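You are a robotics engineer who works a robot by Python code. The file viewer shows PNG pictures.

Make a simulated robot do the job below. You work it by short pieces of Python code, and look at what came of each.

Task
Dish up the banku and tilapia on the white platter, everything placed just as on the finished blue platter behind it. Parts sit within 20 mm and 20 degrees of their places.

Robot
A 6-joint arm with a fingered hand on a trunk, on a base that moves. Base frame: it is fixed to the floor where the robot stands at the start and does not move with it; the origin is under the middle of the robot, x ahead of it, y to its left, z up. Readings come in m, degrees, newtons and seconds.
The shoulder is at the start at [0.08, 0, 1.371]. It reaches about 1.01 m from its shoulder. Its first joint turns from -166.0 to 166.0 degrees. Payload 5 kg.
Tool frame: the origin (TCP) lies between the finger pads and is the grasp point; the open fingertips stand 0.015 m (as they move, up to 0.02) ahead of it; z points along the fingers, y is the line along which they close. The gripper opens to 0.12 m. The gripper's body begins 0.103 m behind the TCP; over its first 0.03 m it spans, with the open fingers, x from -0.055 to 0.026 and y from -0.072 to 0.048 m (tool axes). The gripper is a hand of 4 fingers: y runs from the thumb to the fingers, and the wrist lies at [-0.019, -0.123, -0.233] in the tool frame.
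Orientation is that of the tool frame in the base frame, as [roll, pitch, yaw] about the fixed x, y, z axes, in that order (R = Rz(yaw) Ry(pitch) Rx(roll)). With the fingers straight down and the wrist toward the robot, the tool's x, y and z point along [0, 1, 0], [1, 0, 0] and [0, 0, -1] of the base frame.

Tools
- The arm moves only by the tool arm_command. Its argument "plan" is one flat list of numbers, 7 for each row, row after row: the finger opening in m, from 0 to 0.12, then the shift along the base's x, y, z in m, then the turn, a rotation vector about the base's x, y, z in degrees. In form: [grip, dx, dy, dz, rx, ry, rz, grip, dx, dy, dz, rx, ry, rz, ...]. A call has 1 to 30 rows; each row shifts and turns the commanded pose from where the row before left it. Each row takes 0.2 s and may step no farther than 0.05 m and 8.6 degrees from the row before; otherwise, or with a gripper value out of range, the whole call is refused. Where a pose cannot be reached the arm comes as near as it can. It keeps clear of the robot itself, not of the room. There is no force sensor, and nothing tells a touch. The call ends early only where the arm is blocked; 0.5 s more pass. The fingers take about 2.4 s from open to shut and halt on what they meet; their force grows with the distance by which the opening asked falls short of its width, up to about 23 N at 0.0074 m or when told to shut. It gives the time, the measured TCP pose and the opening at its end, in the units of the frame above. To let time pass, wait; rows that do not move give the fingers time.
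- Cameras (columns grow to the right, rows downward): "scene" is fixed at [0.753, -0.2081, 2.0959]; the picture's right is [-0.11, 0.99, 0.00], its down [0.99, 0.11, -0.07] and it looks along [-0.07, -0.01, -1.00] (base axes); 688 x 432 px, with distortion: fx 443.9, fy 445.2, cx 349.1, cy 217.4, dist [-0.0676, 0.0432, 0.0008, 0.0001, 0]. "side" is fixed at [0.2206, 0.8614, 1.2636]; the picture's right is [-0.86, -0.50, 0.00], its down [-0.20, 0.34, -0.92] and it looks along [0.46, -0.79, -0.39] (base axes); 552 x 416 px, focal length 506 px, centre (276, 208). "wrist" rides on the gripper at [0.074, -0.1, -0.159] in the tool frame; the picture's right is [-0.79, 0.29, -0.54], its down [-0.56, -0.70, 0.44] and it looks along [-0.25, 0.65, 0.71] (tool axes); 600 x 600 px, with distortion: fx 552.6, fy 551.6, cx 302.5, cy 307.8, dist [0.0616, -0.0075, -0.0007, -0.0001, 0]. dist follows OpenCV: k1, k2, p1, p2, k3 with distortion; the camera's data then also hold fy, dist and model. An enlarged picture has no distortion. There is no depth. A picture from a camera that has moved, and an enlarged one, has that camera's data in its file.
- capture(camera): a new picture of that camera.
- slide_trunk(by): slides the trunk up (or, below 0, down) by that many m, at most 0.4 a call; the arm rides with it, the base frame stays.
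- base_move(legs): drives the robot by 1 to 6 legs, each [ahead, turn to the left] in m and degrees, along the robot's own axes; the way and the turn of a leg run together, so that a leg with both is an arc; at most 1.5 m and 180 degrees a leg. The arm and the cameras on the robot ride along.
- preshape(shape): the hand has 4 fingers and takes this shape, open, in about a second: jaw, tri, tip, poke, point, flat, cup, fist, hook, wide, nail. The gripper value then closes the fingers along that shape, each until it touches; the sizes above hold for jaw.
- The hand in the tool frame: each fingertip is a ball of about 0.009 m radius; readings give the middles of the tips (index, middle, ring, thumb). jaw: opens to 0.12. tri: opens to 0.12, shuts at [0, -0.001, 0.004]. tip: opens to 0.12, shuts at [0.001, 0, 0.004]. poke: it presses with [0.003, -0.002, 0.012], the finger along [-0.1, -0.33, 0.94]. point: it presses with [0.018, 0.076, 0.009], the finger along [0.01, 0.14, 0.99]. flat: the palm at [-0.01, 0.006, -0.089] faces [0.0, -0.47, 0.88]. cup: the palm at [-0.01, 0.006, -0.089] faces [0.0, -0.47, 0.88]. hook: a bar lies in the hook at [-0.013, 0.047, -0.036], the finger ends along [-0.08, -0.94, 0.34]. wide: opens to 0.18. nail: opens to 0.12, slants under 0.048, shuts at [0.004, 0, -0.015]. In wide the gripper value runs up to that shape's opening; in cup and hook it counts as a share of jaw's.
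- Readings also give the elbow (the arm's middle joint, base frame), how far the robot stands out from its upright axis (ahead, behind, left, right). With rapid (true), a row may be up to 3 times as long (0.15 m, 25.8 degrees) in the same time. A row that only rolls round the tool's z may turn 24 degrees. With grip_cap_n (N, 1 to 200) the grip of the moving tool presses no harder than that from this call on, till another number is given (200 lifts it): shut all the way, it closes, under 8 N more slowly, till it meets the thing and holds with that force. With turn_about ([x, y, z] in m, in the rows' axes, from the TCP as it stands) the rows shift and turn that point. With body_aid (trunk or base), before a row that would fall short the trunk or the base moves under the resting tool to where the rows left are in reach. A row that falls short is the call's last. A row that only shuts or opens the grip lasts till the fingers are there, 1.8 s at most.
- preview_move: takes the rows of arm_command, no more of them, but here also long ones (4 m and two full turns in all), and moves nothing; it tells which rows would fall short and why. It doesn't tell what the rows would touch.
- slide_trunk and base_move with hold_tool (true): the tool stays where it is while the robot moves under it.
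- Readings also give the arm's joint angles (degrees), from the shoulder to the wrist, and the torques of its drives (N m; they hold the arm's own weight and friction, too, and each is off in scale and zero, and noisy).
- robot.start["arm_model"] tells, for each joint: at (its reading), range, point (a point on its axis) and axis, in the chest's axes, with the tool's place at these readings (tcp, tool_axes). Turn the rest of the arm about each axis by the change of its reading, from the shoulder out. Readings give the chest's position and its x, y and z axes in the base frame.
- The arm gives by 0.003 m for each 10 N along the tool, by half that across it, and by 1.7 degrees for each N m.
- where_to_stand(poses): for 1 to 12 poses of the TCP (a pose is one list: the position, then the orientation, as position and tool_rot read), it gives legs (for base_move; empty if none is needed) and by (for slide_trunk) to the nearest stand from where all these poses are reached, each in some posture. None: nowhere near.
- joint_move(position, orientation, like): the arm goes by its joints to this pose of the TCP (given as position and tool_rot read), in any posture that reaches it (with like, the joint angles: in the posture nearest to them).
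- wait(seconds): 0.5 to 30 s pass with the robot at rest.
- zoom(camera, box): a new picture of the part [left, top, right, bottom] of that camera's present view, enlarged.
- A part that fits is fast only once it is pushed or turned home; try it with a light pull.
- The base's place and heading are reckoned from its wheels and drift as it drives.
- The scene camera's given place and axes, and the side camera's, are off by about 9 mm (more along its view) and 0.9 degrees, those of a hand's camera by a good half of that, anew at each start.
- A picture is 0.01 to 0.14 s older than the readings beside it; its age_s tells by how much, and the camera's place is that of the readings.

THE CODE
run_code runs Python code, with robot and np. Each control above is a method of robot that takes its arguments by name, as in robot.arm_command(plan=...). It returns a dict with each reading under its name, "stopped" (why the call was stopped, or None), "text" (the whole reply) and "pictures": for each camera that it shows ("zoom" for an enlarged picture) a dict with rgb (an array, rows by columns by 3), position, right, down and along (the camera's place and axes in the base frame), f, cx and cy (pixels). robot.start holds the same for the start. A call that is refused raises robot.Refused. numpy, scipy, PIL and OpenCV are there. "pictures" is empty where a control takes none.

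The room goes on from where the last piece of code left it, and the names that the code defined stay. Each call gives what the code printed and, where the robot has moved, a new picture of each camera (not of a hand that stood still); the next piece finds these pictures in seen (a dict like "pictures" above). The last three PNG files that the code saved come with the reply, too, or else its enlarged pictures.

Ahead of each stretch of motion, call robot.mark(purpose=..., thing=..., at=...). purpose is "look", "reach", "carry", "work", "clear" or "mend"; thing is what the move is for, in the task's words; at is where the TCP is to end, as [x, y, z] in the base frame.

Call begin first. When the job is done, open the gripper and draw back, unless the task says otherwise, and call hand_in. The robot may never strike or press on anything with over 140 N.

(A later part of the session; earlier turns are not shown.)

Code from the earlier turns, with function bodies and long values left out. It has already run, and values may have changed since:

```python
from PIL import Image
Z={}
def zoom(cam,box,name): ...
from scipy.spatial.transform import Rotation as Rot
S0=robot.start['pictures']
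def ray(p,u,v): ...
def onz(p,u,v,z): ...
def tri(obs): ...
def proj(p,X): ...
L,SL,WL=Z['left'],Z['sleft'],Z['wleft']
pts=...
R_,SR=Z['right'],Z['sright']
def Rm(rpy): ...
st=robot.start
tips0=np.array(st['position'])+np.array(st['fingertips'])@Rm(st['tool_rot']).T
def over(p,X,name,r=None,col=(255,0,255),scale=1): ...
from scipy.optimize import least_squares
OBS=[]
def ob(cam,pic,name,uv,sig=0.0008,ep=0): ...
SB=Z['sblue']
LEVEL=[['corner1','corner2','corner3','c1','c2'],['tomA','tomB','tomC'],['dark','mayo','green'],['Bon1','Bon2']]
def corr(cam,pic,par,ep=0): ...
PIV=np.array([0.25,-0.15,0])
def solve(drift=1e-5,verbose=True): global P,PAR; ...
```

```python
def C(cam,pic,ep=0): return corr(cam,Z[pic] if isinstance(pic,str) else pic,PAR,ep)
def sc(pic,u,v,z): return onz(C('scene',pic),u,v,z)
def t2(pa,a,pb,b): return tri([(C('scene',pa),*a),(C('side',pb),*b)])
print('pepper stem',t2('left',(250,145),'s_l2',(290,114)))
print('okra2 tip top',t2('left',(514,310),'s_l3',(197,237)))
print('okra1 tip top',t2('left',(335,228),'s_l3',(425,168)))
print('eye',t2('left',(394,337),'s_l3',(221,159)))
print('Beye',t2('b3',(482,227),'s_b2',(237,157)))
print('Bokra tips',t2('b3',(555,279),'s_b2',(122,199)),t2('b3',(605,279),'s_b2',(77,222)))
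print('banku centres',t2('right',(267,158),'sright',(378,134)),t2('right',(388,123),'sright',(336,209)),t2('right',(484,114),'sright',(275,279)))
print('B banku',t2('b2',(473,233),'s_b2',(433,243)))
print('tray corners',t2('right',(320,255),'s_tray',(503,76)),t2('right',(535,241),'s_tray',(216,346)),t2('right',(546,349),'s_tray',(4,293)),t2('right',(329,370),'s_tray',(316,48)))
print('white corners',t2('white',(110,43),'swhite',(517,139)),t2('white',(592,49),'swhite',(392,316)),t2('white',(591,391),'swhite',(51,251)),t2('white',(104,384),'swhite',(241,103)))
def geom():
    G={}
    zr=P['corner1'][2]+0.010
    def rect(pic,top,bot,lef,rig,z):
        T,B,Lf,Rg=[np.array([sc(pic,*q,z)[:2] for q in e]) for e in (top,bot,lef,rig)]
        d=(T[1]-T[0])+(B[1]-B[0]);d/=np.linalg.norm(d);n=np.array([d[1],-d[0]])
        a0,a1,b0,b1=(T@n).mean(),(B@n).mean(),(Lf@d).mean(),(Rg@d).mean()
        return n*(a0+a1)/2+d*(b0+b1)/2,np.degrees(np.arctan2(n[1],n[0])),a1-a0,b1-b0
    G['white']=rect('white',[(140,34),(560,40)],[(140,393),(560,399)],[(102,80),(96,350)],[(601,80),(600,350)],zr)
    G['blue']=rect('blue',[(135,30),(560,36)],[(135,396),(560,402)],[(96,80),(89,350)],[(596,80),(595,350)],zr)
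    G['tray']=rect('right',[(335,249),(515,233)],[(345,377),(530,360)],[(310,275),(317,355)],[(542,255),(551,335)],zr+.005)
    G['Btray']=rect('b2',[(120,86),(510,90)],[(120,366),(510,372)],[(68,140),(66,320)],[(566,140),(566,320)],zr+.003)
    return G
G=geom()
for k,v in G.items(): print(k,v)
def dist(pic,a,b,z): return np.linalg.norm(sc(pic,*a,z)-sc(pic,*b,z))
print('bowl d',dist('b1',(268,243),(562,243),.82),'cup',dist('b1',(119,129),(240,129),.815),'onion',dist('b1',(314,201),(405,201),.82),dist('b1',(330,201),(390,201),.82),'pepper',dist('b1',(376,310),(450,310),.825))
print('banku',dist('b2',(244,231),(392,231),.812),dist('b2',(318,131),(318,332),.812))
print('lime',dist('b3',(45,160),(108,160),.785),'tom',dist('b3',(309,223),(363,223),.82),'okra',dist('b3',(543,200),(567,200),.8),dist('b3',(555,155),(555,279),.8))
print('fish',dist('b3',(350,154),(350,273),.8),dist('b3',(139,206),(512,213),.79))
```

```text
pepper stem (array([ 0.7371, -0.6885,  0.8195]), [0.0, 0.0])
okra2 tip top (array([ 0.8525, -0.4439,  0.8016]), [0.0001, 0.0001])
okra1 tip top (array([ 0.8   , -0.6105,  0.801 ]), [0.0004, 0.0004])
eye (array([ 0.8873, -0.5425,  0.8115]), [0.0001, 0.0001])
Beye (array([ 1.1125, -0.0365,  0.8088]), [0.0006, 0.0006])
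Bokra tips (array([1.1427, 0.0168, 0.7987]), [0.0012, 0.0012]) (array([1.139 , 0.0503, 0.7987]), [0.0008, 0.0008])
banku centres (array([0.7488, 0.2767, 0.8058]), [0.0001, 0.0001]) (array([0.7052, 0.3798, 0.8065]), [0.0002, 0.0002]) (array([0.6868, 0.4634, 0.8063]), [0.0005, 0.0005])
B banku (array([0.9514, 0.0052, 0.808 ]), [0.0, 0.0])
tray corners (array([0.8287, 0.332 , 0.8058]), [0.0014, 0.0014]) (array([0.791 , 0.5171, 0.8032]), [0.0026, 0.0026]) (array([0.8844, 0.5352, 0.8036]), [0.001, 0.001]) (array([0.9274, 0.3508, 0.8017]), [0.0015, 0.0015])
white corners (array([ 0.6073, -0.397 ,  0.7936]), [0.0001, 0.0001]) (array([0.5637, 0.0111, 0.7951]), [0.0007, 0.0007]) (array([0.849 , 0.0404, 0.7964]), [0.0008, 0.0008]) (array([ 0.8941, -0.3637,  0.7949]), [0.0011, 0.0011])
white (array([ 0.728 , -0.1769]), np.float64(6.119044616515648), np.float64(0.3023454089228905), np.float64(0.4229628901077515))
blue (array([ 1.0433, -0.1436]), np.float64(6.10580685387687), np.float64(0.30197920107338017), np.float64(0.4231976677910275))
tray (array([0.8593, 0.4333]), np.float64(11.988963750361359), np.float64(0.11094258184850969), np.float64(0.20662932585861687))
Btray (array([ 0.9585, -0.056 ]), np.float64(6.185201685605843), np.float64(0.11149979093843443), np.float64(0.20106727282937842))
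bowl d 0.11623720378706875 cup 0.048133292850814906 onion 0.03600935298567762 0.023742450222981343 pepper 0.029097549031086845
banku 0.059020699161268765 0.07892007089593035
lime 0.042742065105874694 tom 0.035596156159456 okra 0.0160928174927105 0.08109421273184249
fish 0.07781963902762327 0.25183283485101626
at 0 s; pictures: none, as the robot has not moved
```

```python
def axis(pic,a,b,z):
    A,B=sc(pic,*a,z),sc(pic,*b,z);d=B-A
    return (A+B)/2,np.degrees(np.arctan2(d[1],d[0]))
def layout():
    global G,SRC,REF,ZB,ZP
    G=geom();ZB=P['corner1'][2];ZP=ZB-0.0025
    SRC={'fish':sc('left',303,322,ZB+.018),'dark':P['dark'],'green':P['green'],'lime1':sc('left',338,151,ZB+.007),'lime2':sc('left',232,76,ZB+.007),
     'pepper':sc('left',256,146,ZB+.014),'tomA':P['tomA'],'tomB':P['tomB'],'tomC':P['tomC'],'bowl':P['bowl'],
     'on1':P['on1'],'on2':sc('right',179,181,ZB+.008),'bA':sc('right',267,158,ZB+.022),'bB':sc('right',388,123,ZB+.022),'bC':sc('right',484,114,ZB+.022)}
    REF={'dark':sc('b1',179,129,ZP+.032),'green':sc('b1',176,302,ZP+.032),'bowl':sc('b1',414,244,ZP+.037),'on1':sc('b1',359,201,ZP+.038),'on2':sc('b1',471,202,ZP+.038),
     'pepper':sc('b1',413,310,ZP+.045),'b1':sc('b2',162,229,ZP+.026),'b2':sc('b2',318,231,ZP+.026),'b3':sc('b2',473,233,ZP+.026),
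     'limeN':sc('b3',76,160,ZP+.007),'limeF':sc('b3',74,256,ZP+.007),'t1':sc('b3',270,222,ZP+.04),'t2':sc('b3',336,223,ZP+.04),'t3':sc('b3',402,224,ZP+.04),
     'okI':sc('b3',555,218,ZP+.015),'okO':sc('b3',605,218,ZP+.015),'nose':sc('b3',512,212,ZP+.012),'tail':sc('b3',142,206,ZP+.012),'eye':sc('b3',482,227,ZP+.026),'tray':np.r_[G['Btray'][0],ZP]}
layout()
def loc(X,which):
    c,a=G[which][:2];a=np.radians(a);v=np.array(X[:2])-c
    return np.array([v@[np.cos(a),np.sin(a)],v@[-np.sin(a),np.cos(a)]])
def onwhite(nd,z=0):
    c,a=G['white'][:2];a=np.radians(a)
    return np.r_[c+nd[0]*np.array([np.cos(a),np.sin(a)])+nd[1]*np.array([-np.sin(a),np.cos(a)]),z]
ND={k:loc(v,'blue') for k,v in REF.items()}
for k in ND: print(k,ND[k],onwhite(ND[k]))
for k,v in SRC.items(): print(k,v)
print('fish',axis('left',(145,304),(426,331),ZB+.012),'ok1',axis('left',(424,242),(335,228),ZB+.015),'ok2',axis('left',(454,246),(514,310),ZB+.015))
AM=st['arm_model']
def fk(q):
    Rr=np.eye(3);t=np.zeros(3);pp=[]
    for i in range(7):
        p=np.array(AM['point'][i]);pp.append(Rr@p+t)
        if i==2: continue
        Q=Rot.from_rotvec(np.radians(q[i]-AM['at'][i])*np.array(AM['axis'][i])).as_matrix()
        t=t+Rr@(p-Q@p);Rr=Rr@Q
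    return Rr@np.array(AM['tcp'])+t,Rr@np.array(AM['tool_axes']).T,pp
def Rpsi(psi): return Rm([180,0,90+psi])
lo=np.array([r[0] for r in AM['range']]);hi=np.array([r[1] for r in AM['range']]);idx=[0,1,3,4,5,6]
def ik(X,Rt,stand,q0=None):
    bx,by,h,zc=stand;H=Rot.from_euler('z',h,degrees=True).as_matrix()
    Xc=H.T@(np.array(X)-[bx,by,zc]);Rc=H.T@Rt
    if q0 is None:
        a=-np.degrees(np.arctan2(Xc[1],Xc[0]-.08));q0=np.array([a,45,0,60,0,-80,0.])
    def f(x):
        q=np.zeros(7);q[idx]=x;p,Rr,_=fk(q)
        return np.r_[p-Xc,0.2*Rot.from_matrix(Rr@Rc.T).as_rotvec()]
    s=least_squares(f,np.clip(q0[idx],lo[idx]+.1,hi[idx]-.1),bounds=(lo[idx],hi[idx]));q=np.zeros(7);q[idx]=s.x
    return q,np.linalg.norm(s.fun),H@fk(q)[2][3]+[bx,by,zc]
poses={'fish':((.885,-.63,.80),1),'green':((.778,-.755,.81),-45),'tray':((.859,.436,.80),12),'bowl':((.879,.258,.82),12),'bA':((.749,.277,.81),96),'bC':((.687,.463,.81),12),
'ok1':((.803,-.57,.80),0),'ok2':((.825,-.47,.80),-40),'tomB':((.9,-.46,.79),-20),'Ptray':((.643,-.089,.80),6),'Pbowl':((.66,-.27,.82),6),'Pdark':((.635,-.363,.81),0),'PokI':((.79,-.02,.80),96),'PokO':((.79,.02,.80),-84),'Plime':((.85,-.34,.80),40),'Pb1':((.65,-.15,.81),6),'Pb1up':((.65,-.15,.93),6)}
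for stand in [(0.19,-0.12,0,1.22),(0.19,-0.12,0,1.17)]:
    print(stand)
    for k,(X,psi) in poses.items():
        q,e,el=ik(X,Rpsi(psi),stand);print(' ',k,q.round(0),round(e,4),el)
ks=['fish','green','tray','bowl','bA','bC','Ptray','PokI','PokO','Pb1','Plime','Pdark']
r=robot.where_to_stand(poses=[list(poses[k][0])+[180,0,90+poses[k][1]] for k in ks]);print(r['text'])
print('edge',sc('white',100,14,.78),sc('white',650,22,.78))
```

```text
dark [-0.1129 -0.1753] [ 0.6344 -0.3633  0.    ]
green [-0.0452 -0.175 ] [ 0.7017 -0.3557  0.    ]
bowl [-0.0701 -0.0809] [ 0.667  -0.2648  0.    ]
on1 [-0.0867 -0.1029] [ 0.6528 -0.2884  0.    ]
on2 [-0.0869 -0.0586] [ 0.6478 -0.2444  0.    ]
pepper [-0.046  -0.0805] [ 0.6909 -0.2618  0.    ]
b1 [-0.0755  0.0333] [ 0.6494 -0.1518  0.    ]
b2 [-0.0756  0.0957] [ 0.6426 -0.0898  0.    ]
b3 [-0.0757  0.1576] [ 0.6359 -0.0282  0.    ]
limeN [ 0.0458 -0.1734] [ 0.792  -0.3444  0.    ]
limeF [ 0.109  -0.1733] [ 0.8549 -0.3376  0.    ]
t1 [ 0.0753 -0.0414] [ 0.8073 -0.21    0.    ]
t2 [0.0754 0.002 ] [ 0.8027 -0.1669  0.    ]
t3 [0.0754 0.0454] [ 0.7981 -0.1237  0.    ]
okI [0.0773 0.1495] [ 0.789  -0.0199  0.    ]
okO [0.0769 0.1831] [0.7849 0.0134 0.    ]
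nose [0.0746 0.121 ] [ 0.7893 -0.0486  0.    ]
tail [ 0.0741 -0.1278] [ 0.8153 -0.2961  0.    ]
eye [0.0807 0.0995] [ 0.7976 -0.0694  0.    ]
tray [-0.075   0.0961] [ 0.6432 -0.0893  0.    ]
fish [ 0.8849 -0.6255  0.8036]
dark [ 0.7486 -0.4835  0.8184]
green [ 0.7782 -0.7548  0.818 ]
lime1 [ 0.7325 -0.6201  0.7926]
lime2 [ 0.6775 -0.7238  0.7926]
pepper [ 0.737  -0.6906  0.7996]
tomA [ 0.6826 -0.4646  0.7948]
tomB [ 0.9011 -0.4625  0.7946]
tomC [ 0.6747 -0.6198  0.7948]
bowl [0.8792 0.2577 0.8231]
on1 [0.7147 0.1909 0.7949]
on2 [0.7785 0.2055 0.7936]
bA [0.7489 0.2761 0.8076]
bB [0.7054 0.3794 0.8076]
bC [0.6872 0.463  0.8076]
fish (array([ 0.8834, -0.6433,  0.7976]), np.float64(91.4821426455718)) ok1 (array([ 0.8017, -0.5706,  0.8006]), np.float64(-91.95967867773798)) ok2 (array([ 0.8279, -0.4741,  0.8006]), np.float64(50.68595953613759))
(0.19, -0.12, 0, 1.22)
  fish [ 47.  66.   0.  21.  30. -64. -56.] 0.0 [ 0.5332 -0.404   1.0896]
  green [ 54.  54.   0.  47.   6. -65. -10.] 0.0 [ 0.4773 -0.4058  1.0143]
  tray [-47.  55.   0.  45. -22. -69.  38.] 0.0 [0.5108 0.1406 1.0165]
  bowl [-34.  38.   0.  82. -13. -84.  19.] 0.0 [0.5013 0.0366 0.9213]
  bA [ -28.   35.    0.   84.   35. -101.  -55.] 0.0 [0.5041 0.0069 0.9097]
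  bC [-61.  40.   0.  75. -27. -89.  43.] 0.0 [0.4126 0.1353 0.9341]
  ok1 [ 49.  41.   0.  72.  27. -87. -44.] 0.0 [ 0.4641 -0.3421  0.9372]
  ok2 [ 33.  28.   0.  95.  -4. -86.   6.] 0.0 [ 0.4606 -0.2415  0.8795]
  tomB [ 32.  37.   0.  78.   7. -78. -11.] 0.0 [ 0.502  -0.2644  0.9161]
  Ptray [   0.   -6.    0.  143.    4. -100.   -4.] 0.0 [ 0.2623 -0.1197  0.8112]
  Pbowl [  34.    5.    0.  134.   24. -108.  -26.] 0.0 [ 0.3335 -0.1627  0.8184]
  Pdark [  47.    8.    0.  129.   28. -107.  -32.] 0.0 [ 0.3348 -0.1901  0.8225]
  PokI [   3.   29.    0.   92.   44. -115.  -76.] 0.0176 [ 0.4999 -0.1302  0.8821]
  PokO [ -29.   24.    0.   96.  -46. -115.   86.] 0.0503 [ 0.4458 -0.0223  0.864 ]
  Plime [  32.   36.    0.   81.   36. -102.  -60.] 0.0 [ 0.4976 -0.2632  0.9122]
  Pb1 [  14.   -3.    0.  142.   12. -103.  -13.] 0.0 [ 0.2849 -0.1234  0.8115]
  Pb1up [  18.    9.    0.  147.   21. -115.   -8.] 0.0443 [ 0.3678 -0.1516  0.8243]
(0.19, -0.12, 0, 1.17)
  fish [ 47.  64.   0.  34.  28. -73. -51.] 0.0 [ 0.5301 -0.4006  1.0265]
  green [ 54.  56.   0.  52.   6. -71.  -9.] 0.0 [ 0.4806 -0.4105  0.9745]
  tray [-47.  56.   0.  50. -21. -76.  35.] 0.0 [0.5139 0.1439 0.9748]
  bowl [-34.  41.   0.  85. -13. -90.  18.] 0.0 [0.5148 0.0457 0.8875]
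  bA [ -28.   38.    0.   87.   35. -106.  -51.] 0.0 [0.519  0.015  0.8751]
  bC [-61.  43.   0.  78. -27. -94.  40.] 0.0 [0.4194 0.1475 0.8991]
  ok1 [ 49.  43.   0.  76.  27. -93. -41.] 0.0 [ 0.4725 -0.3517  0.9011]
  ok2 [ 33.  32.   0.  98.  -4. -93.   6.] 0.0 [ 0.4779 -0.2525  0.844 ]
  tomB [ 32.  39.   0.  82.   7. -85. -10.] 0.0 [ 0.5142 -0.272   0.8797]
  Ptray [   0.    1.    0.  147.    4. -112.   -4.] 0.0046 [ 0.3179 -0.1202  0.764 ]
  Pbowl [  34.   10.    0.  138.   26. -115.  -22.] 0.0058 [ 0.3622 -0.1828  0.7767]
  Pdark [  47.   13.    0.  132.   29. -115.  -27.] 0.0015 [ 0.3593 -0.217   0.7831]
  PokI [   4.   30.    0.   97.   48. -115.  -70.] 0.0378 [ 0.5042 -0.1343  0.8353]
  PokO [ -30.   25.    0.  102.  -50. -115.   81.] 0.0684 [ 0.4471 -0.0177  0.8159]
  Plime [  32.   39.    0.   85.   37. -107.  -56.] 0.0 [ 0.5109 -0.2716  0.8767]
  Pb1 [  14.    4.    0.  147.   13. -114.  -10.] 0.0 [ 0.3339 -0.1352  0.7665]
  Pb1up [  24.   14.    0.  147.   32. -115.   -5.] 0.0729 [ 0.3921 -0.173   0.7835]
legs: None
by: None
edge [ 0.582  -0.4108  0.78  ] [0.5315 0.0605 0.78  ]
at 0 s; pictures: scene, wrist, side
```

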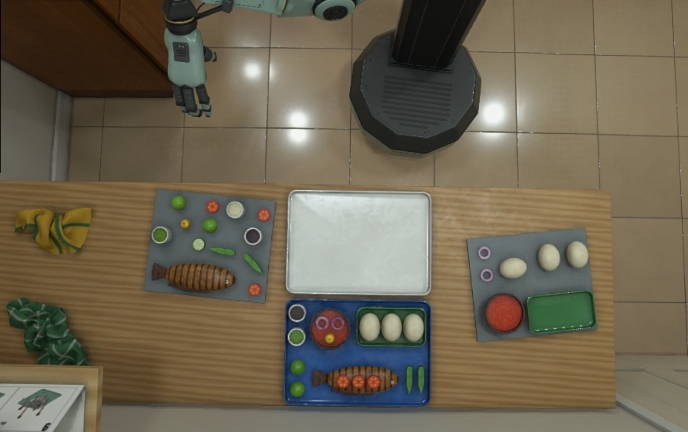

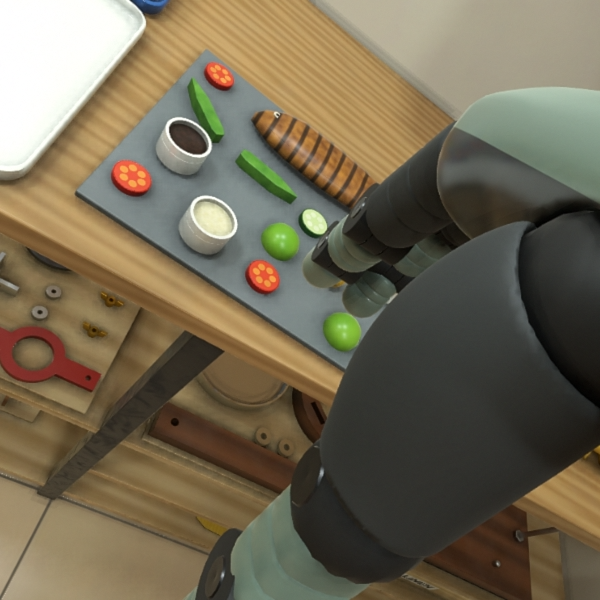

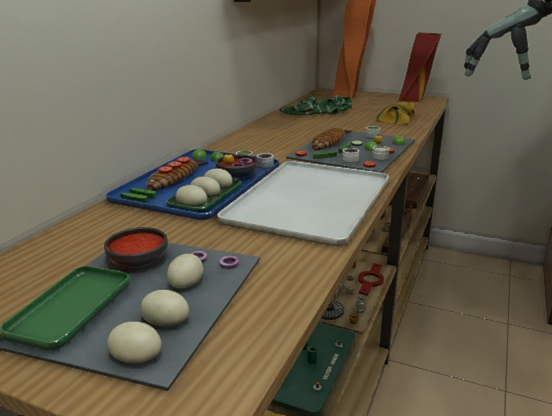

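```python
q,e,el=ik((.7,0,.8),Rpsi(0),(0,0,0,1.3));pp=fk(q)[2]
L1=np.linalg.norm(pp[3]-pp[1]);L2=np.linalg.norm(pp[5]-pp[3]);print(L1,L2,q,[x.round(3) for x in pp])
WT=np.array(AM['tool_axes'])@(np.array(AM['point'][5])-AM['tcp']);A7=np.array(AM['tool_axes'])@np.array(AM['axis'][6]);print(WT,A7)
def quick(X,Rt,sh):
    w=np.array(X)+Rt@WT-sh;D=np.linalg.norm(w);h=np.r_[w[:2]/np.linalg.norm(w[:2]),0];el=np.arctan2(w[2],np.linalg.norm(w[:2]))
    c=np.clip((L1*L1+D*D-L2*L2)/(2*L1*D),-1,1);a=el-np.arccos(c)
    E=L1*(np.cos(a)*h+[0,0,np.sin(a)]);f=w-E;f/=np.linalg.norm(f)
    return D,np.degrees(np.arccos(f@(Rt@A7))),E+sh
PS={'fish':((.885,-.625,.80),1),'green':((.778,-.755,.81),-45),'tray':((.859,.436,.80),12),'bA':((.749,.277,.81),96),'bC':((.687,.463,.81),12),
'Pdark':((.635,-.363,.85),0),'PokI':((.79,-.02,.83),96),'PokO':((.79,.02,.83),-84),'Pb1':((.65,-.15,.88),6),'Ponion':((.65,-.25,.88),0)}
for sx,sy in [(.27,-.12),(.30,-.12),(.27,-.3),(.27,.1)]:
  for zc in [1.24,1.28,1.32,1.37]:
    print(sx,sy,zc,' '.join('%s %.3f/%d'%(k,*quick(X,Rpsi(p),np.array([sx,sy,zc]))[:2]) for k,(X,p) in PS.items()))
for pix in [(415,153),(385,148),(446,148),(352,88),(481,92),(364,127),(469,128)]:
    print(onz(C('scene',S0['scene']),*pix,0.15))
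zoom('side',[250,160,552,416],'shelf')
```

```text
0.4089361930668402 0.34210496679218044 [  2.2711  19.3917   0.      94.8029   1.4109 -77.2257  -2.1259] [array([0.08 , 0.   , 0.105]), array([0.08, 0.  , 0.  ]), array([ 0.12 , -0.001, -0.115]), array([ 0.251, -0.007, -0.371]), array([ 0.366, -0.011, -0.362]), array([ 0.577, -0.02 , -0.267]), array([ 0.619, -0.019, -0.323])]
[-0.0195 -0.1229 -0.233 ] [-0.      0.6019  0.7987]
0.27 -0.12 1.24 fish 0.750/55 green 0.721/55 tray 0.727/60 bA 0.614/93 bC 0.647/80 Pdark 0.390/104 PokI 0.580/115 PokO 0.580/123 Pb1 0.296/108 Ponion 0.323/108
0.27 -0.12 1.28 fish 0.762/50 green 0.733/48 tray 0.739/53 bA 0.628/88 bC 0.661/75 Pdark 0.408/98 PokI 0.594/111 PokO 0.594/119 Pb1 0.315/99 Ponion 0.341/100
0.27 -0.12 1.32 fish 0.776/47 green 0.747/38 tray 0.753/40 bA 0.644/83 bC 0.676/70 Pdark 0.429/92 PokI 0.609/106 PokO 0.610/114 Pb1 0.338/90 Ponion 0.362/92
0.27 -0.12 1.37 fish 0.796/45 green 0.767/28 tray 0.774/37 bA 0.667/77 bC 0.698/63 Pdark 0.458/84 PokI 0.632/100 PokO 0.632/108 Pb1 0.371/80 Ponion 0.393/83
0.3 -0.12 1.24 fish 0.731/65 green 0.705/59 tray 0.707/65 bA 0.589/95 bC 0.634/83 Pdark 0.372/107 PokI 0.552/117 PokO 0.556/126 Pb1 0.270/109 Ponion 0.300/110
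0.3 -0.12 1.28 fish 0.743/58 green 0.717/53 tray 0.720/59 bA 0.604/90 bC 0.648/78 Pdark 0.391/100 PokI 0.566/113 PokO 0.570/122 Pb1 0.291/99 Ponion 0.319/101
0.3 -0.12 1.32 fish 0.757/48 green 0.731/46 tray 0.735/52 bA 0.620/85 bC 0.663/73 Pdark 0.412/93 PokI 0.582/108 PokO 0.586/117 Pb1 0.315/90 Ponion 0.342/93
0.3 -0.12 1.37 fish 0.778/45 green 0.752/28 tray 0.756/38 bA 0.644/78 bC 0.686/66 Pdark 0.443/85 PokI 0.606/102 PokO 0.610/111 Pb1 0.350/80 Ponion 0.374/84
0.27 -0.3 1.24 fish 0.637/76 green 0.592/75 tray 0.863/52 bA 0.713/72 bC 0.803/58 Pdark 0.300/101 PokI 0.602/102 PokO 0.680/121 Pb1 0.312/107 Ponion 0.288/107
0.27 -0.3 1.28 fish 0.651/70 green 0.607/70 tray 0.873/49 bA 0.725/67 bC 0.814/55 Pdark 0.323/92 PokI 0.614/98 PokO 0.692/116 Pb1 0.331/98 Ponion 0.308/98
0.27 -0.3 1.32 fish 0.667/65 green 0.623/64 tray 0.885/47 bA 0.739/60 bC 0.827/53 Pdark 0.349/84 PokI 0.630/93 PokO 0.706/111 Pb1 0.352/90 Ponion 0.331/89
0.27 -0.3 1.37 fish 0.690/57 green 0.647/56 tray 0.903/45 bA 0.760/48 bC 0.845/51 Pdark 0.384/74 PokI 0.652/87 PokO 0.725/103 Pb1 0.384/80 Ponion 0.365/79
0.27 0.1 1.24 fish 0.918/60 green 0.903/42 tray 0.593/76 bA 0.551/110 bC 0.480/90 Pdark 0.562/99 PokI 0.628/123 PokO 0.520/114 Pb1 0.404/110 Ponion 0.468/106
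0.27 0.1 1.28 fish 0.928/58 green 0.913/40 tray 0.608/70 bA 0.566/106 bC 0.498/84 Pdark 0.575/94 PokI 0.640/119 PokO 0.535/109 Pb1 0.418/104 Ponion 0.480/101
0.27 0.1 1.32 fish 0.939/56 green 0.924/38 tray 0.625/65 bA 0.584/101 bC 0.518/78 Pdark 0.590/90 PokI 0.655/114 PokO 0.553/104 Pb1 0.436/98 Ponion 0.495/95
0.27 0.1 1.37 fish 0.956/54 green 0.940/35 tray 0.650/57 bA 0.610/95 bC 0.547/71 Pdark 0.611/83 PokI 0.676/108 PokO 0.578/98 Pb1 0.462/90 Ponion 0.518/89
[0.2923 0.0375 0.15  ]
[ 0.2864 -0.0978  0.15  ]
[0.2525 0.1729 0.15  ]
[ 0.0311 -0.2767  0.15  ]
[-0.0247  0.306   0.15  ]
[ 0.2032 -0.2018  0.15  ]
[0.1485 0.2671 0.15  ]
shelf {'position': array([0.2206, 0.8614, 1.2636]), 'right': array([-0.8639, -0.5037,  0.    ]), 'down': array([-0.1983,  0.3402, -0.9192]), 'along': array([ 0.463 , -0.7941, -0.3938]), 'f': 821.7, 'cx': 103.5, 'cy': 78.0, 'age_s': 0.037, 'rgb': (416, 552, 3)}
at 0 s; pictures: shelf.png
```

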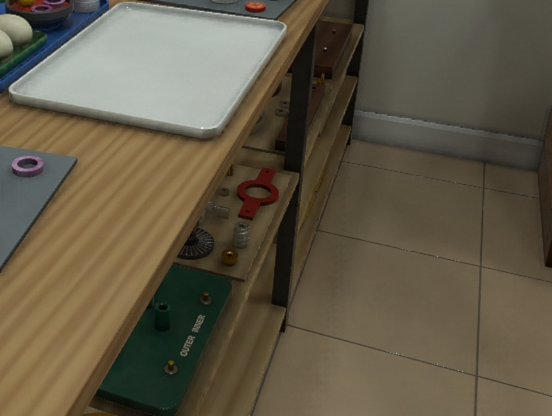

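```python
from scipy.optimize import fsolve
def drive(legs):
    x=y=h=0
    for s,t in legs:
        t=np.radians(t);c=s*np.sinc(t/2/np.pi);x+=c*np.cos(h+t/2);y+=c*np.sin(h+t/2);h+=t
    return np.array([x,y,np.degrees(h)])
s,t=fsolve(lambda v:drive([(v[0],v[1]),(v[0],2-v[1])])[:2]-[0.208,-0.138],[0.13,-60])
legs=[[round(s,4),round(t,1)],[round(s,4),round(2-t,1)]];print(legs,drive(legs))
robot.mark(purpose='reach',thing='tilapia',at=[0.885,-0.625,0.80])
r=robot.base_move(legs=legs);print(r['text']);LAST=r
```

```text
[[np.float64(0.1327), np.float64(-68.1)], [np.float64(0.1327), np.float64(70.1)]] [ 0.208  -0.1379  2.    ]
t: 7.6
position: [0.6312, -0.713, 1.0489]
tool_rot: [-180.0, 0.0, 92.6]
width: 0.1195
shape: jaw
fingertips: [[0.0077, 0.0687, 0.005], [-0.0146, 0.0688, 0.0046], [-0.0367, 0.0687, 0.0003], [-0.0004, -0.0682, 0.0015]]
joint angles: [72.3, 49.3, 0.0, 72.6, 36.5, -105.5, -57.0]
joint torques: [0.1, 28.35, 1.71, 10.46, 1.05, 0.88, -0.05]
elbow: [0.4025, -0.4479, 1.1357]
trunk travel left (down, up): [-0.65, 0.19]
robot x, y, heading: [0.2076, -0.142, 2.4]
stands out: [0.49, 0.296, 0.338, 0.666]
chest position: [0.2062, -0.1391, 1.3712]
chest axes: [[0.999, 0.0452, 0.0004], [-0.0452, 0.999, 0.0003], [-0.0004, -0.0003, 1.0]]
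at 8 s; pictures: scene, wrist, side
```

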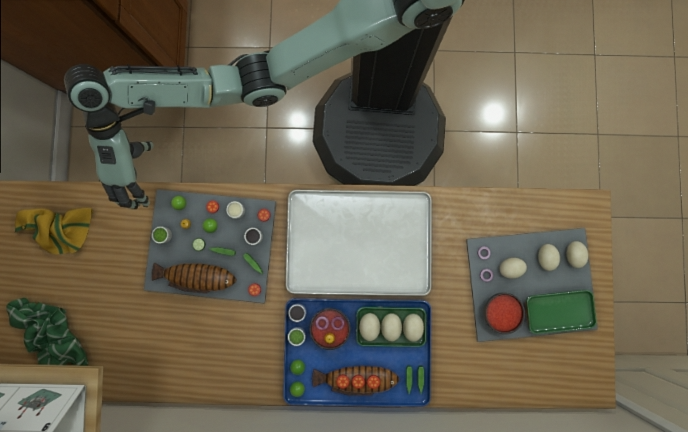

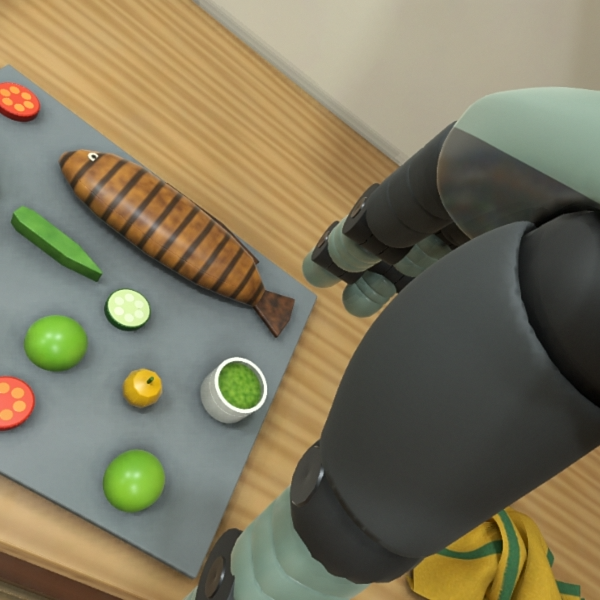

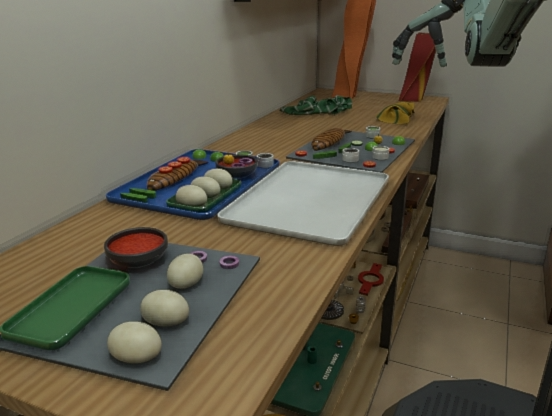

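```python
W1=seen['wrist']
def tipsw(r): return np.array(r['position'])+np.array(r['fingertips'])@Rm(r['tool_rot']).T
tips1=tipsw(LAST)
p=zoom('wrist',[0,50,340,590],'w1')
p=zoom('side',[375,10,467,79],'h4');over(C('side',p),tips1,'h4',0.009)
p=zoom('wrist',[280,220,420,340],'h5');over(C('wrist',p,1),tips1,'h5',0.009)
for k in ['tomB','cuc','green','corner2','corner3','tomC']: print(k,proj(C('wrist',Z['w1'],1),P[k]))
```

```text
w1 {'position': array([ 0.528 , -0.6447,  1.2074]), 'right': array([ 0.3232, -0.7756,  0.5423]), 'down': array([-0.6742, -0.5909, -0.4432]), 'along': array([ 0.6642, -0.2223, -0.7138]), 'f': 621.6, 'cx': 341.2, 'cy': 286.4, 'age_s': 0.032, 'rgb': (600, 600, 3)}
h4 {'position': array([0.2206, 0.8614, 1.2636]), 'right': array([-0.8639, -0.5037,  0.    ]), 'down': array([-0.1983,  0.3402, -0.9192]), 'along': array([ 0.463 , -0.7941, -0.3938]), 'f': 3033.9, 'cx': -594.0, 'cy': 1189.0, 'age_s': 0.051, 'rgb': (416, 552, 3)}
h5 {'position': array([ 0.528 , -0.6447,  1.2074]), 'right': array([ 0.3232, -0.7756,  0.5423]), 'down': array([-0.6742, -0.5909, -0.4432]), 'along': array([ 0.6642, -0.2223, -0.7138]), 'f': 2373.4, 'cx': 96.6, 'cy': 419.1, 'age_s': 0.032, 'rgb': (600, 600, 3)}
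tomB [[29.2741 57.268 ]]
cuc [[150.2533 284.5147]]
green [[275.6683 370.4551]]
corner2 [[21.4733 21.0636]]
corner3 [[225.4004 579.5404]]
tomC [[ 15.013 389.229]]
at 8 s; pictures: w1.png, h4.png, h5.png
```

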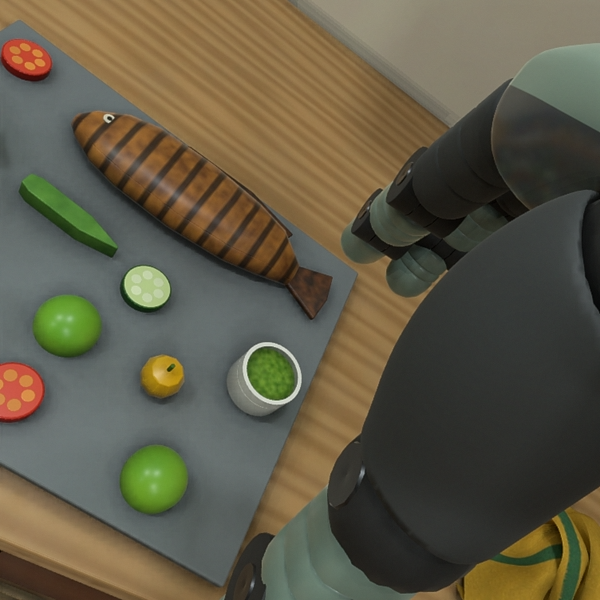

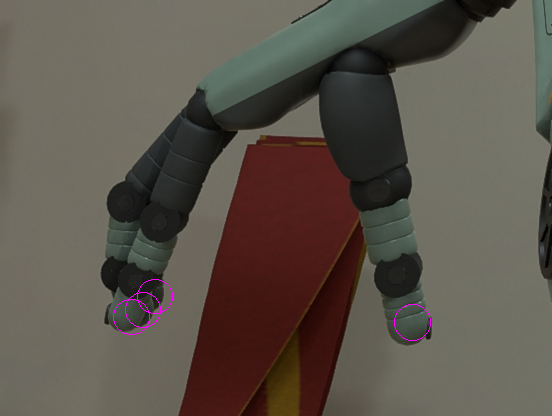

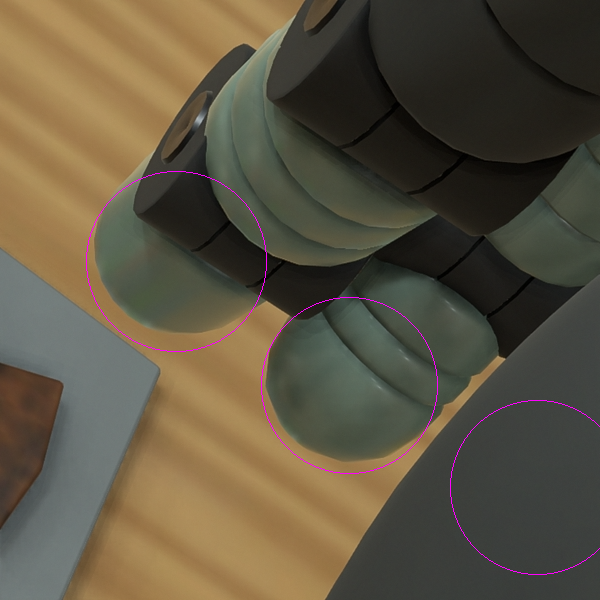

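```python
w=Z['w1']
for k,uv in {'tomB':(27,57),'cuc':(147,286),'green':(272,373),'corner2':(18,20),'corner3':(221,585),'tomC':(13,390),'corner4':(357,274),'stem':(172,367),'eye':(109,118),'ok1tip':(117,248)}.items(): ob('wrist',w,k,uv,0.0007,1)
ob('scene',L,'corner4',(114,366));LEVEL[0].append('corner4')
ob('scene',L,'stem',(250,145));ob('side',Z['s_l2'],'stem',(290,114))
ob('scene',L,'eye',(394,337));ob('side',Z['s_l3'],'eye',(221,159));ob('wrist',WL,'eye',(381,146))
ob('scene',L,'ok1tip',(335,228));ob('side',Z['s_l3'],'ok1tip',(425,168));ob('wrist',WL,'ok1tip',(417,290))
ob('side',Z['h4'],tips1[0],(128,315),0.0015,1);ob('side',Z['h4'],tips1[3],(408,326),0.002,1)
solve(drift=0.004);layout()
CMD={'p':np.array(LAST['position']),'R':Rm(LAST['tool_rot']),'g':0.12}
def sync(r):
    global LAST;LAST=r
    CMD['p']=np.array(r['position']);CMD['R']=Rm(r['tool_rot'])
def psi_of(Rr): return np.degrees(np.arctan2(Rr[1,1],Rr[0,1]))
def ss(t): t=np.clip(t,0,1);return t*t*(3-2*t)
def path(p1,R1=None,g=None,up=0.,down=0.,h0=0.,h1=0.,v=0.045,v0=0.015,v1=0.012,acc=0.012,start=None,gfrom=0.15):
    """rise by up, arc (tangent heights h0,h1), sink by down; returns list of (p,R,g)"""
    p0,R0,g0=start or (CMD['p'],CMD['R'],CMD['g'])
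    p1=np.array(p1,float);R1=R0 if R1 is None else R1;g=g0 if g is None else g
    zz=np.array([0,0,1.]);A=p0+up*zz;B=p1+down*zz
    rv=Rot.from_matrix(R1@R0.T).as_rotvec();D=[]
    if up>0: D+=[np.r_[p0+t*up*zz,0] for t in np.linspace(0,1,40,endpoint=False)]
    for t in np.linspace(0,1,300):
        D.append(np.r_[(1-t)**3*A+3*t*(1-t)**2*(A+h0*zz)+3*t*t*(1-t)*(B+h1*zz)+t**3*B,ss(t)])
    if down>0: D+=[np.r_[B-t*down*zz,1] for t in np.linspace(0,1,41)[1:]]
    D=np.array(D);ds=np.maximum(np.linalg.norm(np.diff(D[:,:3],axis=0),axis=1),np.diff(D[:,3])*np.degrees(np.linalg.norm(rv))/8.0*v)+1e-9
    s=np.r_[0,np.cumsum(ds)];sm=(s[1:]+s[:-1])/2
    vv=np.minimum(v,np.minimum(np.sqrt((v0*.6)**2+2*acc*sm),np.sqrt((v1*.5)**2+2*acc*.6*(s[-1]-sm))))
    T=np.r_[0,np.cumsum(ds/vv)];n=max(1,int(np.ceil(T[-1])));out=[]
    for t in np.linspace(0,T[-1],n+1)[1:]:
        x=np.array([np.interp(t,T,D[:,i]) for i in range(4)])
        out.append((x[:3],Rot.from_rotvec(rv*x[3]).as_matrix()@R0,g if x[3]>=gfrom or t>=T[-1]-1e-9 else g0))
    return out
def rows(W,start=None):
    p,Rr=start or (CMD['p'],CMD['R']);o=[]
    for q,Q,g in W:
        o+=[float(g),*map(float,q-p),*map(float,np.degrees(Rot.from_matrix(Q@Rr.T).as_rotvec()))];p,Rr=q,Q
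    return o
def show(r):
    print('t',r['t'],'pos',r['position'],'rot',r['tool_rot'],'w',r['width'],'stopped',r['stopped'],'\n  tips',r['fingertips'],'q',r['joint angles'],'chest z',r['chest position'][2],'err',(np.array(r['position'])-CMD['p']).round(4))
def run(W,cap=None,check=True,quiet=False):
    global LAST
    for i in range(0,len(W),30):
        w=W[i:i+30];pl=rows(w)
        if check:
            pv=robot.preview_move(plan=pl)
            if 'short' in pv['text'] and 'no row' not in pv['text'].lower(): print(pv['text']);raise RuntimeError('preview')
        kw={} if cap is None else {'grip_cap_n':cap}
        r=robot.arm_command(plan=pl,**kw);LAST=r
        CMD.update(p=w[-1][0].copy(),R=w[-1][1].copy(),g=w[-1][2])
        if r['stopped'] or np.linalg.norm(np.array(r['position'])-CMD['p'])>0.006:
            print(r['text']);sync(r);raise RuntimeError('stopped')
    if not quiet: show(r)
    return r
def grip(g,cap=None,n=1): return run([(CMD['p'],CMD['R'],g)]*n,cap=cap,check=False)
def circ(c,r,n=48): return np.array([c+np.array([r*np.cos(a),r*np.sin(a),0]) for a in np.linspace(0,2*np.pi,n)])
print(robot.preview_move(plan=rows(path(CMD['p']+[0.05,0.02,-0.05])))['text'])
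print(robot.preview_move(plan=rows(path([0.885,-0.625,0.8])))['text'])
print(SRC['fish'],axis('left',(145,304),(426,331),ZB+.012))
wc=C('wrist','w1',1)
print('nose',tri([(wc,74,126),(C('scene','left'),426,331)]),'tail',tri([(wc,331,278),(C('scene','left'),140,333)]),tri([(wc,314,318),(C('scene','left'),149,275)]))
zoom('wrist',[40,130,320,350],'wfish')
```

```text
par [ 0.0004  0.0022  0.0028  0.0059  0.0014 -0.0153] [-0.002  -0.0007  0.0047 -0.0095  0.0016  0.0116] [ 0.0027  0.0064  0.0079  0.0006  0.0032 -0.0017] [-0.0014  0.0013 -0.001 ] cost 36.129927786541074
Bdark [ 0.9482 -0.33    0.8151] [0.0021 0.0021 0.002 ]
Bon1 [ 0.9665 -0.2553  0.8217] [0.0023 0.0024 0.0019]
Bon2 [ 0.9615 -0.2113  0.8215] [0.0023 0.0025 0.0019]
Bt1 [ 1.1209 -0.1774  0.8228] [0.0029 0.0028 0.0022]
Bt2 [ 1.1162 -0.1344  0.8227] [0.003  0.0029 0.0022]
Bt3 [ 1.1117 -0.0912  0.8232] [0.003  0.0031 0.0022]
bowl [0.8784 0.2575 0.8231] [0.0034 0.0041 0.002 ]
c1 [0.6794 0.1379 0.7857] [0.003  0.0035 0.0017]
c2 [0.6036 0.4909 0.7856] [0.0041 0.005  0.0018]
corner1 [ 0.6341 -0.4378  0.7857] [0.0014 0.0018 0.0017]
corner2 [ 0.9346 -0.4305  0.7857] [0.0019 0.0019 0.0018]
corner3 [ 0.6428 -0.7972  0.7856] [0.0012 0.0017 0.0017]
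corner4 [ 0.943  -0.7919  0.7857] [0.0019 0.0019 0.0018]
cuc [ 0.79   -0.6442  0.7946] [0.0013 0.0015 0.0018]
dark [ 0.7467 -0.4833  0.8184] [0.0014 0.0016 0.0016]
eye [ 0.8853 -0.5424  0.8115] [0.0016 0.0016 0.0018]
green [ 0.7757 -0.754   0.8181] [0.0013 0.0016 0.0016]
mayo [ 0.677  -0.5459  0.8181] [0.0012 0.0016 0.0016]
ok1tip [ 0.798  -0.6109  0.8011] [0.0014 0.0015 0.0017]
on1 [0.7138 0.1909 0.795 ] [0.0031 0.0038 0.0019]
stem [ 0.7347 -0.6894  0.8186] [0.0012 0.0015 0.0018]
tomA [ 0.6808 -0.4645  0.7948] [0.0014 0.0017 0.0017]
tomB [ 0.8993 -0.4626  0.7946] [0.0018 0.0018 0.0017]
tomC [ 0.6737 -0.6197  0.7948] [0.0012 0.0015 0.0017]
res side tomC [-0.0029 -0.0002]
res scene corner1 [-0.0006 -0.0015]
res wrist corner1 [ 0.0004 -0.0012]
res side c2 [-0.0013 -0.0003]
res side [ 0.3307 -0.5947  1.0472] [-0.0005 -0.0025]
res wrist [ 0.4677 -0.6087  1.0439] [-0.0004  0.0023]
every row is in reach
fingertips at the last pose, as now bent (base frame): [[0.749, -0.682, 0.995], [0.751, -0.704, 0.994], [0.752, -0.726, 0.999], [0.612, -0.696, 0.997]]
would fall short: row 10, 11, 12 (row 10: the arm is stretched; short by 0.024 m and 0.0 degrees; the last pose is in reach with the trunk moved by -0.1 m; with body_aid the robot looks for a place from which the rows are in reach)
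fingertips at the last pose, as now bent (base frame): [[0.952, -0.614, 0.796], [0.954, -0.636, 0.795], [0.955, -0.658, 0.8], [0.816, -0.628, 0.798]]
[ 0.8828 -0.6255  0.8037] (array([ 0.8813, -0.6433,  0.7977]), np.float64(91.40462198991709))
nose (array([ 0.8795, -0.522 ,  0.7852]), [0.0, 0.0]) tail (array([ 0.9101, -0.7687,  0.7947]), [0.0007, 0.0007]) (array([ 0.8591, -0.7696,  0.7955]), [0.0006, 0.0006])
wfish {'position': array([ 0.528 , -0.6447,  1.2074]), 'right': array([ 0.3232, -0.7756,  0.5423]), 'down': array([-0.6742, -0.5909, -0.4432]), 'along': array([ 0.6642, -0.2223, -0.7138]), 'f': 1199.2, 'cx': 561.9, 'cy': 446.0, 'age_s': 0.032, 'rgb': (600, 600, 3)}
at 8 s; pictures: scene, wrist, side, wfish.png
```

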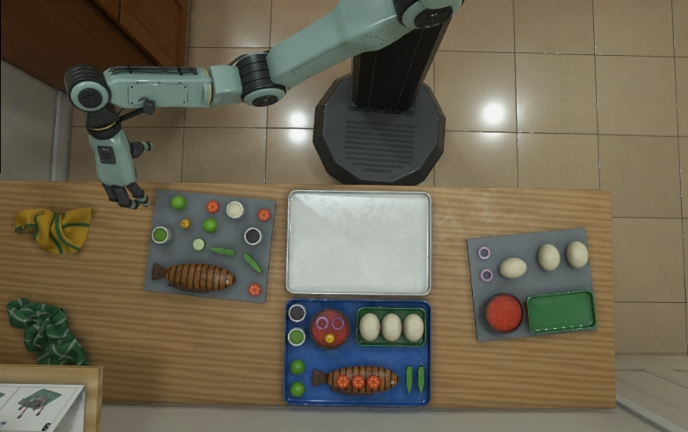

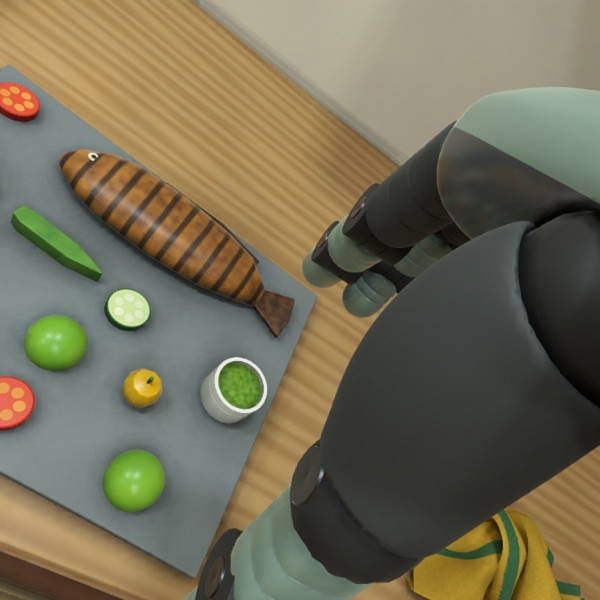

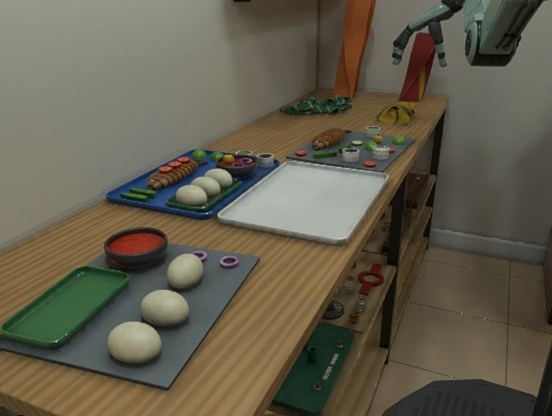

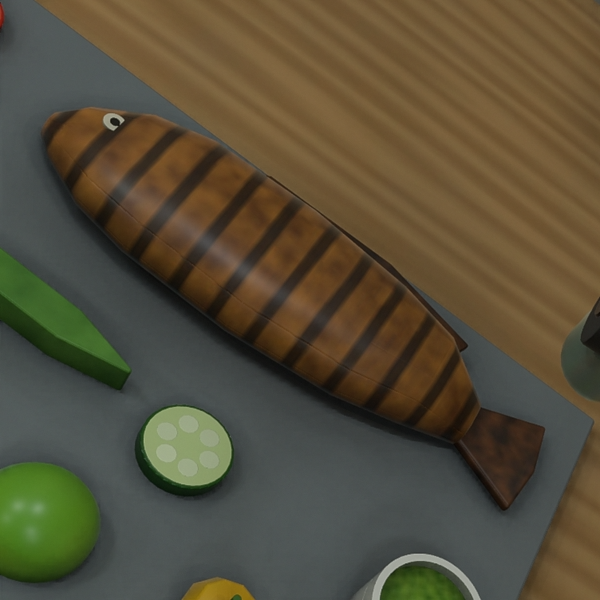

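```python
robot.mark(purpose='reach',thing='tilapia',at=[0.883,-0.621,0.804])
r=robot.slide_trunk(by=-0.11);sync(r)
W2=robot.capture(camera='wrist')['pictures']['wrist'];Image.fromarray(W2['rgb']).save('w2.png')
r=run(path([0.883,-0.621,0.85],Rpsi(1.4),g=0.098,h1=0.05))
```

```text
t 12.2 pos [0.8834, -0.621, 0.8468] rot [-179.9, -0.2, 91.1] w 0.0969 stopped None 
  tips [[0.0083, 0.058, 0.0045], [-0.0143, 0.0584, 0.0042], [-0.0358, 0.0586, -0.0001], [-0.0007, -0.0594, 0.0024]] q [49.4, 54.4, 0.0, 46.4, 27.4, -75.9, -48.8] chest z 1.2604 err [ 0.0004  0.     -0.0032]
at 12 s; pictures: scene, wrist, side, w2.png
```

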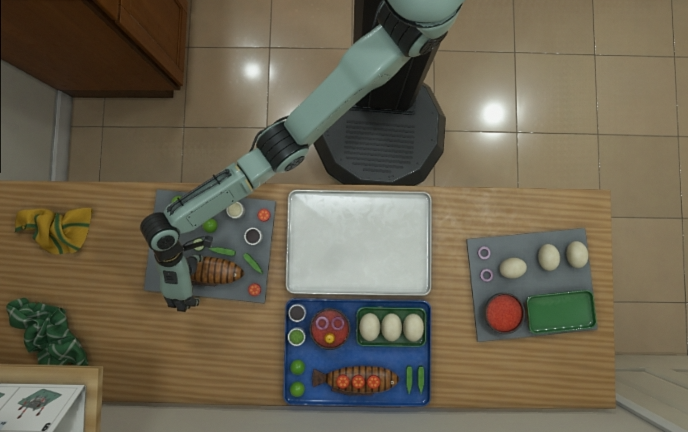

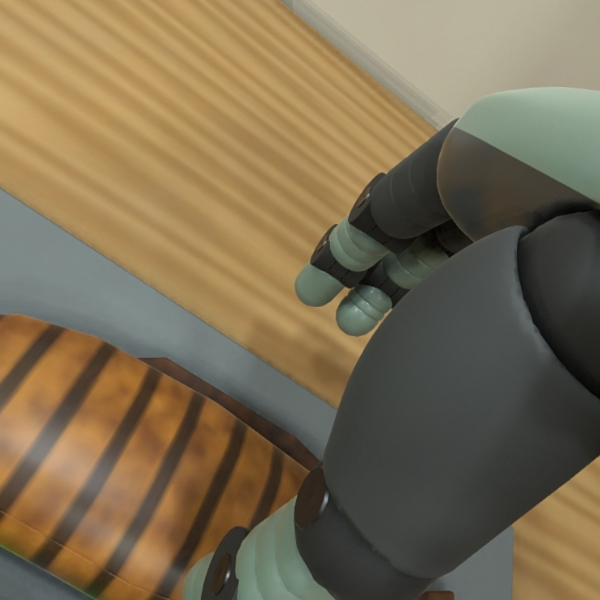

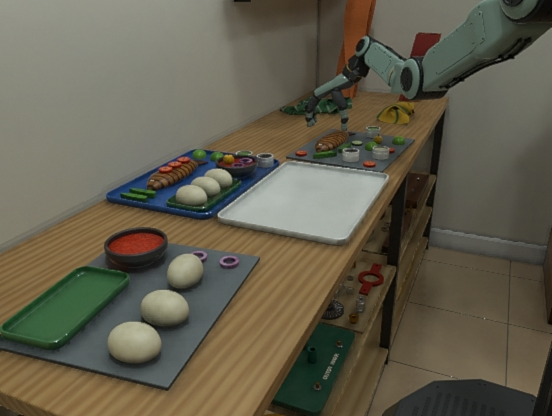

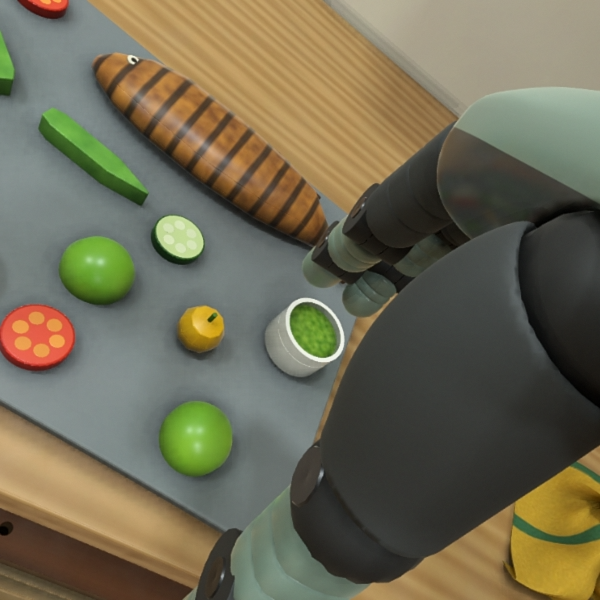

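```python
print(W2['position'],W1['position'],W2['age_s'])
for k,uv in {'cuc':(179,236),'green':(316,329),'tomC':(37,334),'stem':(216,314),'eye':(133,59),'ok1tip':(148,192)}.items():
    print(k,proj(C('wrist',W2,1),P[k]),uv);ob('wrist',W2,k,uv,0.0007,1)
tips2=tipsw(LAST)
p=zoom('side',[285,90,377,159],'h6');over(C('side',p),tips2,'h6',0.009)
p=zoom('scene',[140,235,250,315],'h7');over(C('scene',p),tips2,'h7',0.009)
over(C('wrist',seen['wrist'],1),np.vstack([np.linspace(P['corner2'],P['corner4'],60),np.linspace(P['corner3'],P['corner4'],60),tips2,tips2-[0,0,.043]]),'h8')
```

```text
[ 0.5271 -0.6444  1.0971] [ 0.528  -0.6447  1.2074] 0.024
cuc [[181.5577 235.1341]] (179, 236)
green [[316.9083 328.1201]] (316, 329)
tomC [[ 41.3797 333.379 ]] (37, 334)
stem [[215.8563 313.1297]] (216, 314)
eye [[134.9105  58.7036]] (133, 59)
ok1tip [[149.7125 192.066 ]] (148, 192)
h6 {'position': array([0.2206, 0.8614, 1.2636]), 'right': array([-0.8639, -0.5037,  0.    ]), 'down': array([-0.1983,  0.3402, -0.9192]), 'along': array([ 0.463 , -0.7941, -0.3938]), 'f': 3033.9, 'cx': -54.0, 'cy': 709.0, 'age_s': 0.044, 'rgb': (416, 552, 3)}
h7 {'position': array([ 0.753 , -0.2081,  2.0959]), 'right': array([-0.1053,  0.9944,  0.    ]), 'down': array([ 0.9922,  0.1051, -0.0675]), 'along': array([-0.0671, -0.0071, -0.9977]), 'f': 2369.3, 'cx': 1175.9, 'cy': -94.0, 'age_s': 0.025, 'rgb': (433, 688, 3)}
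at 12 s; pictures: h6.png, h7.png, h8.png
```

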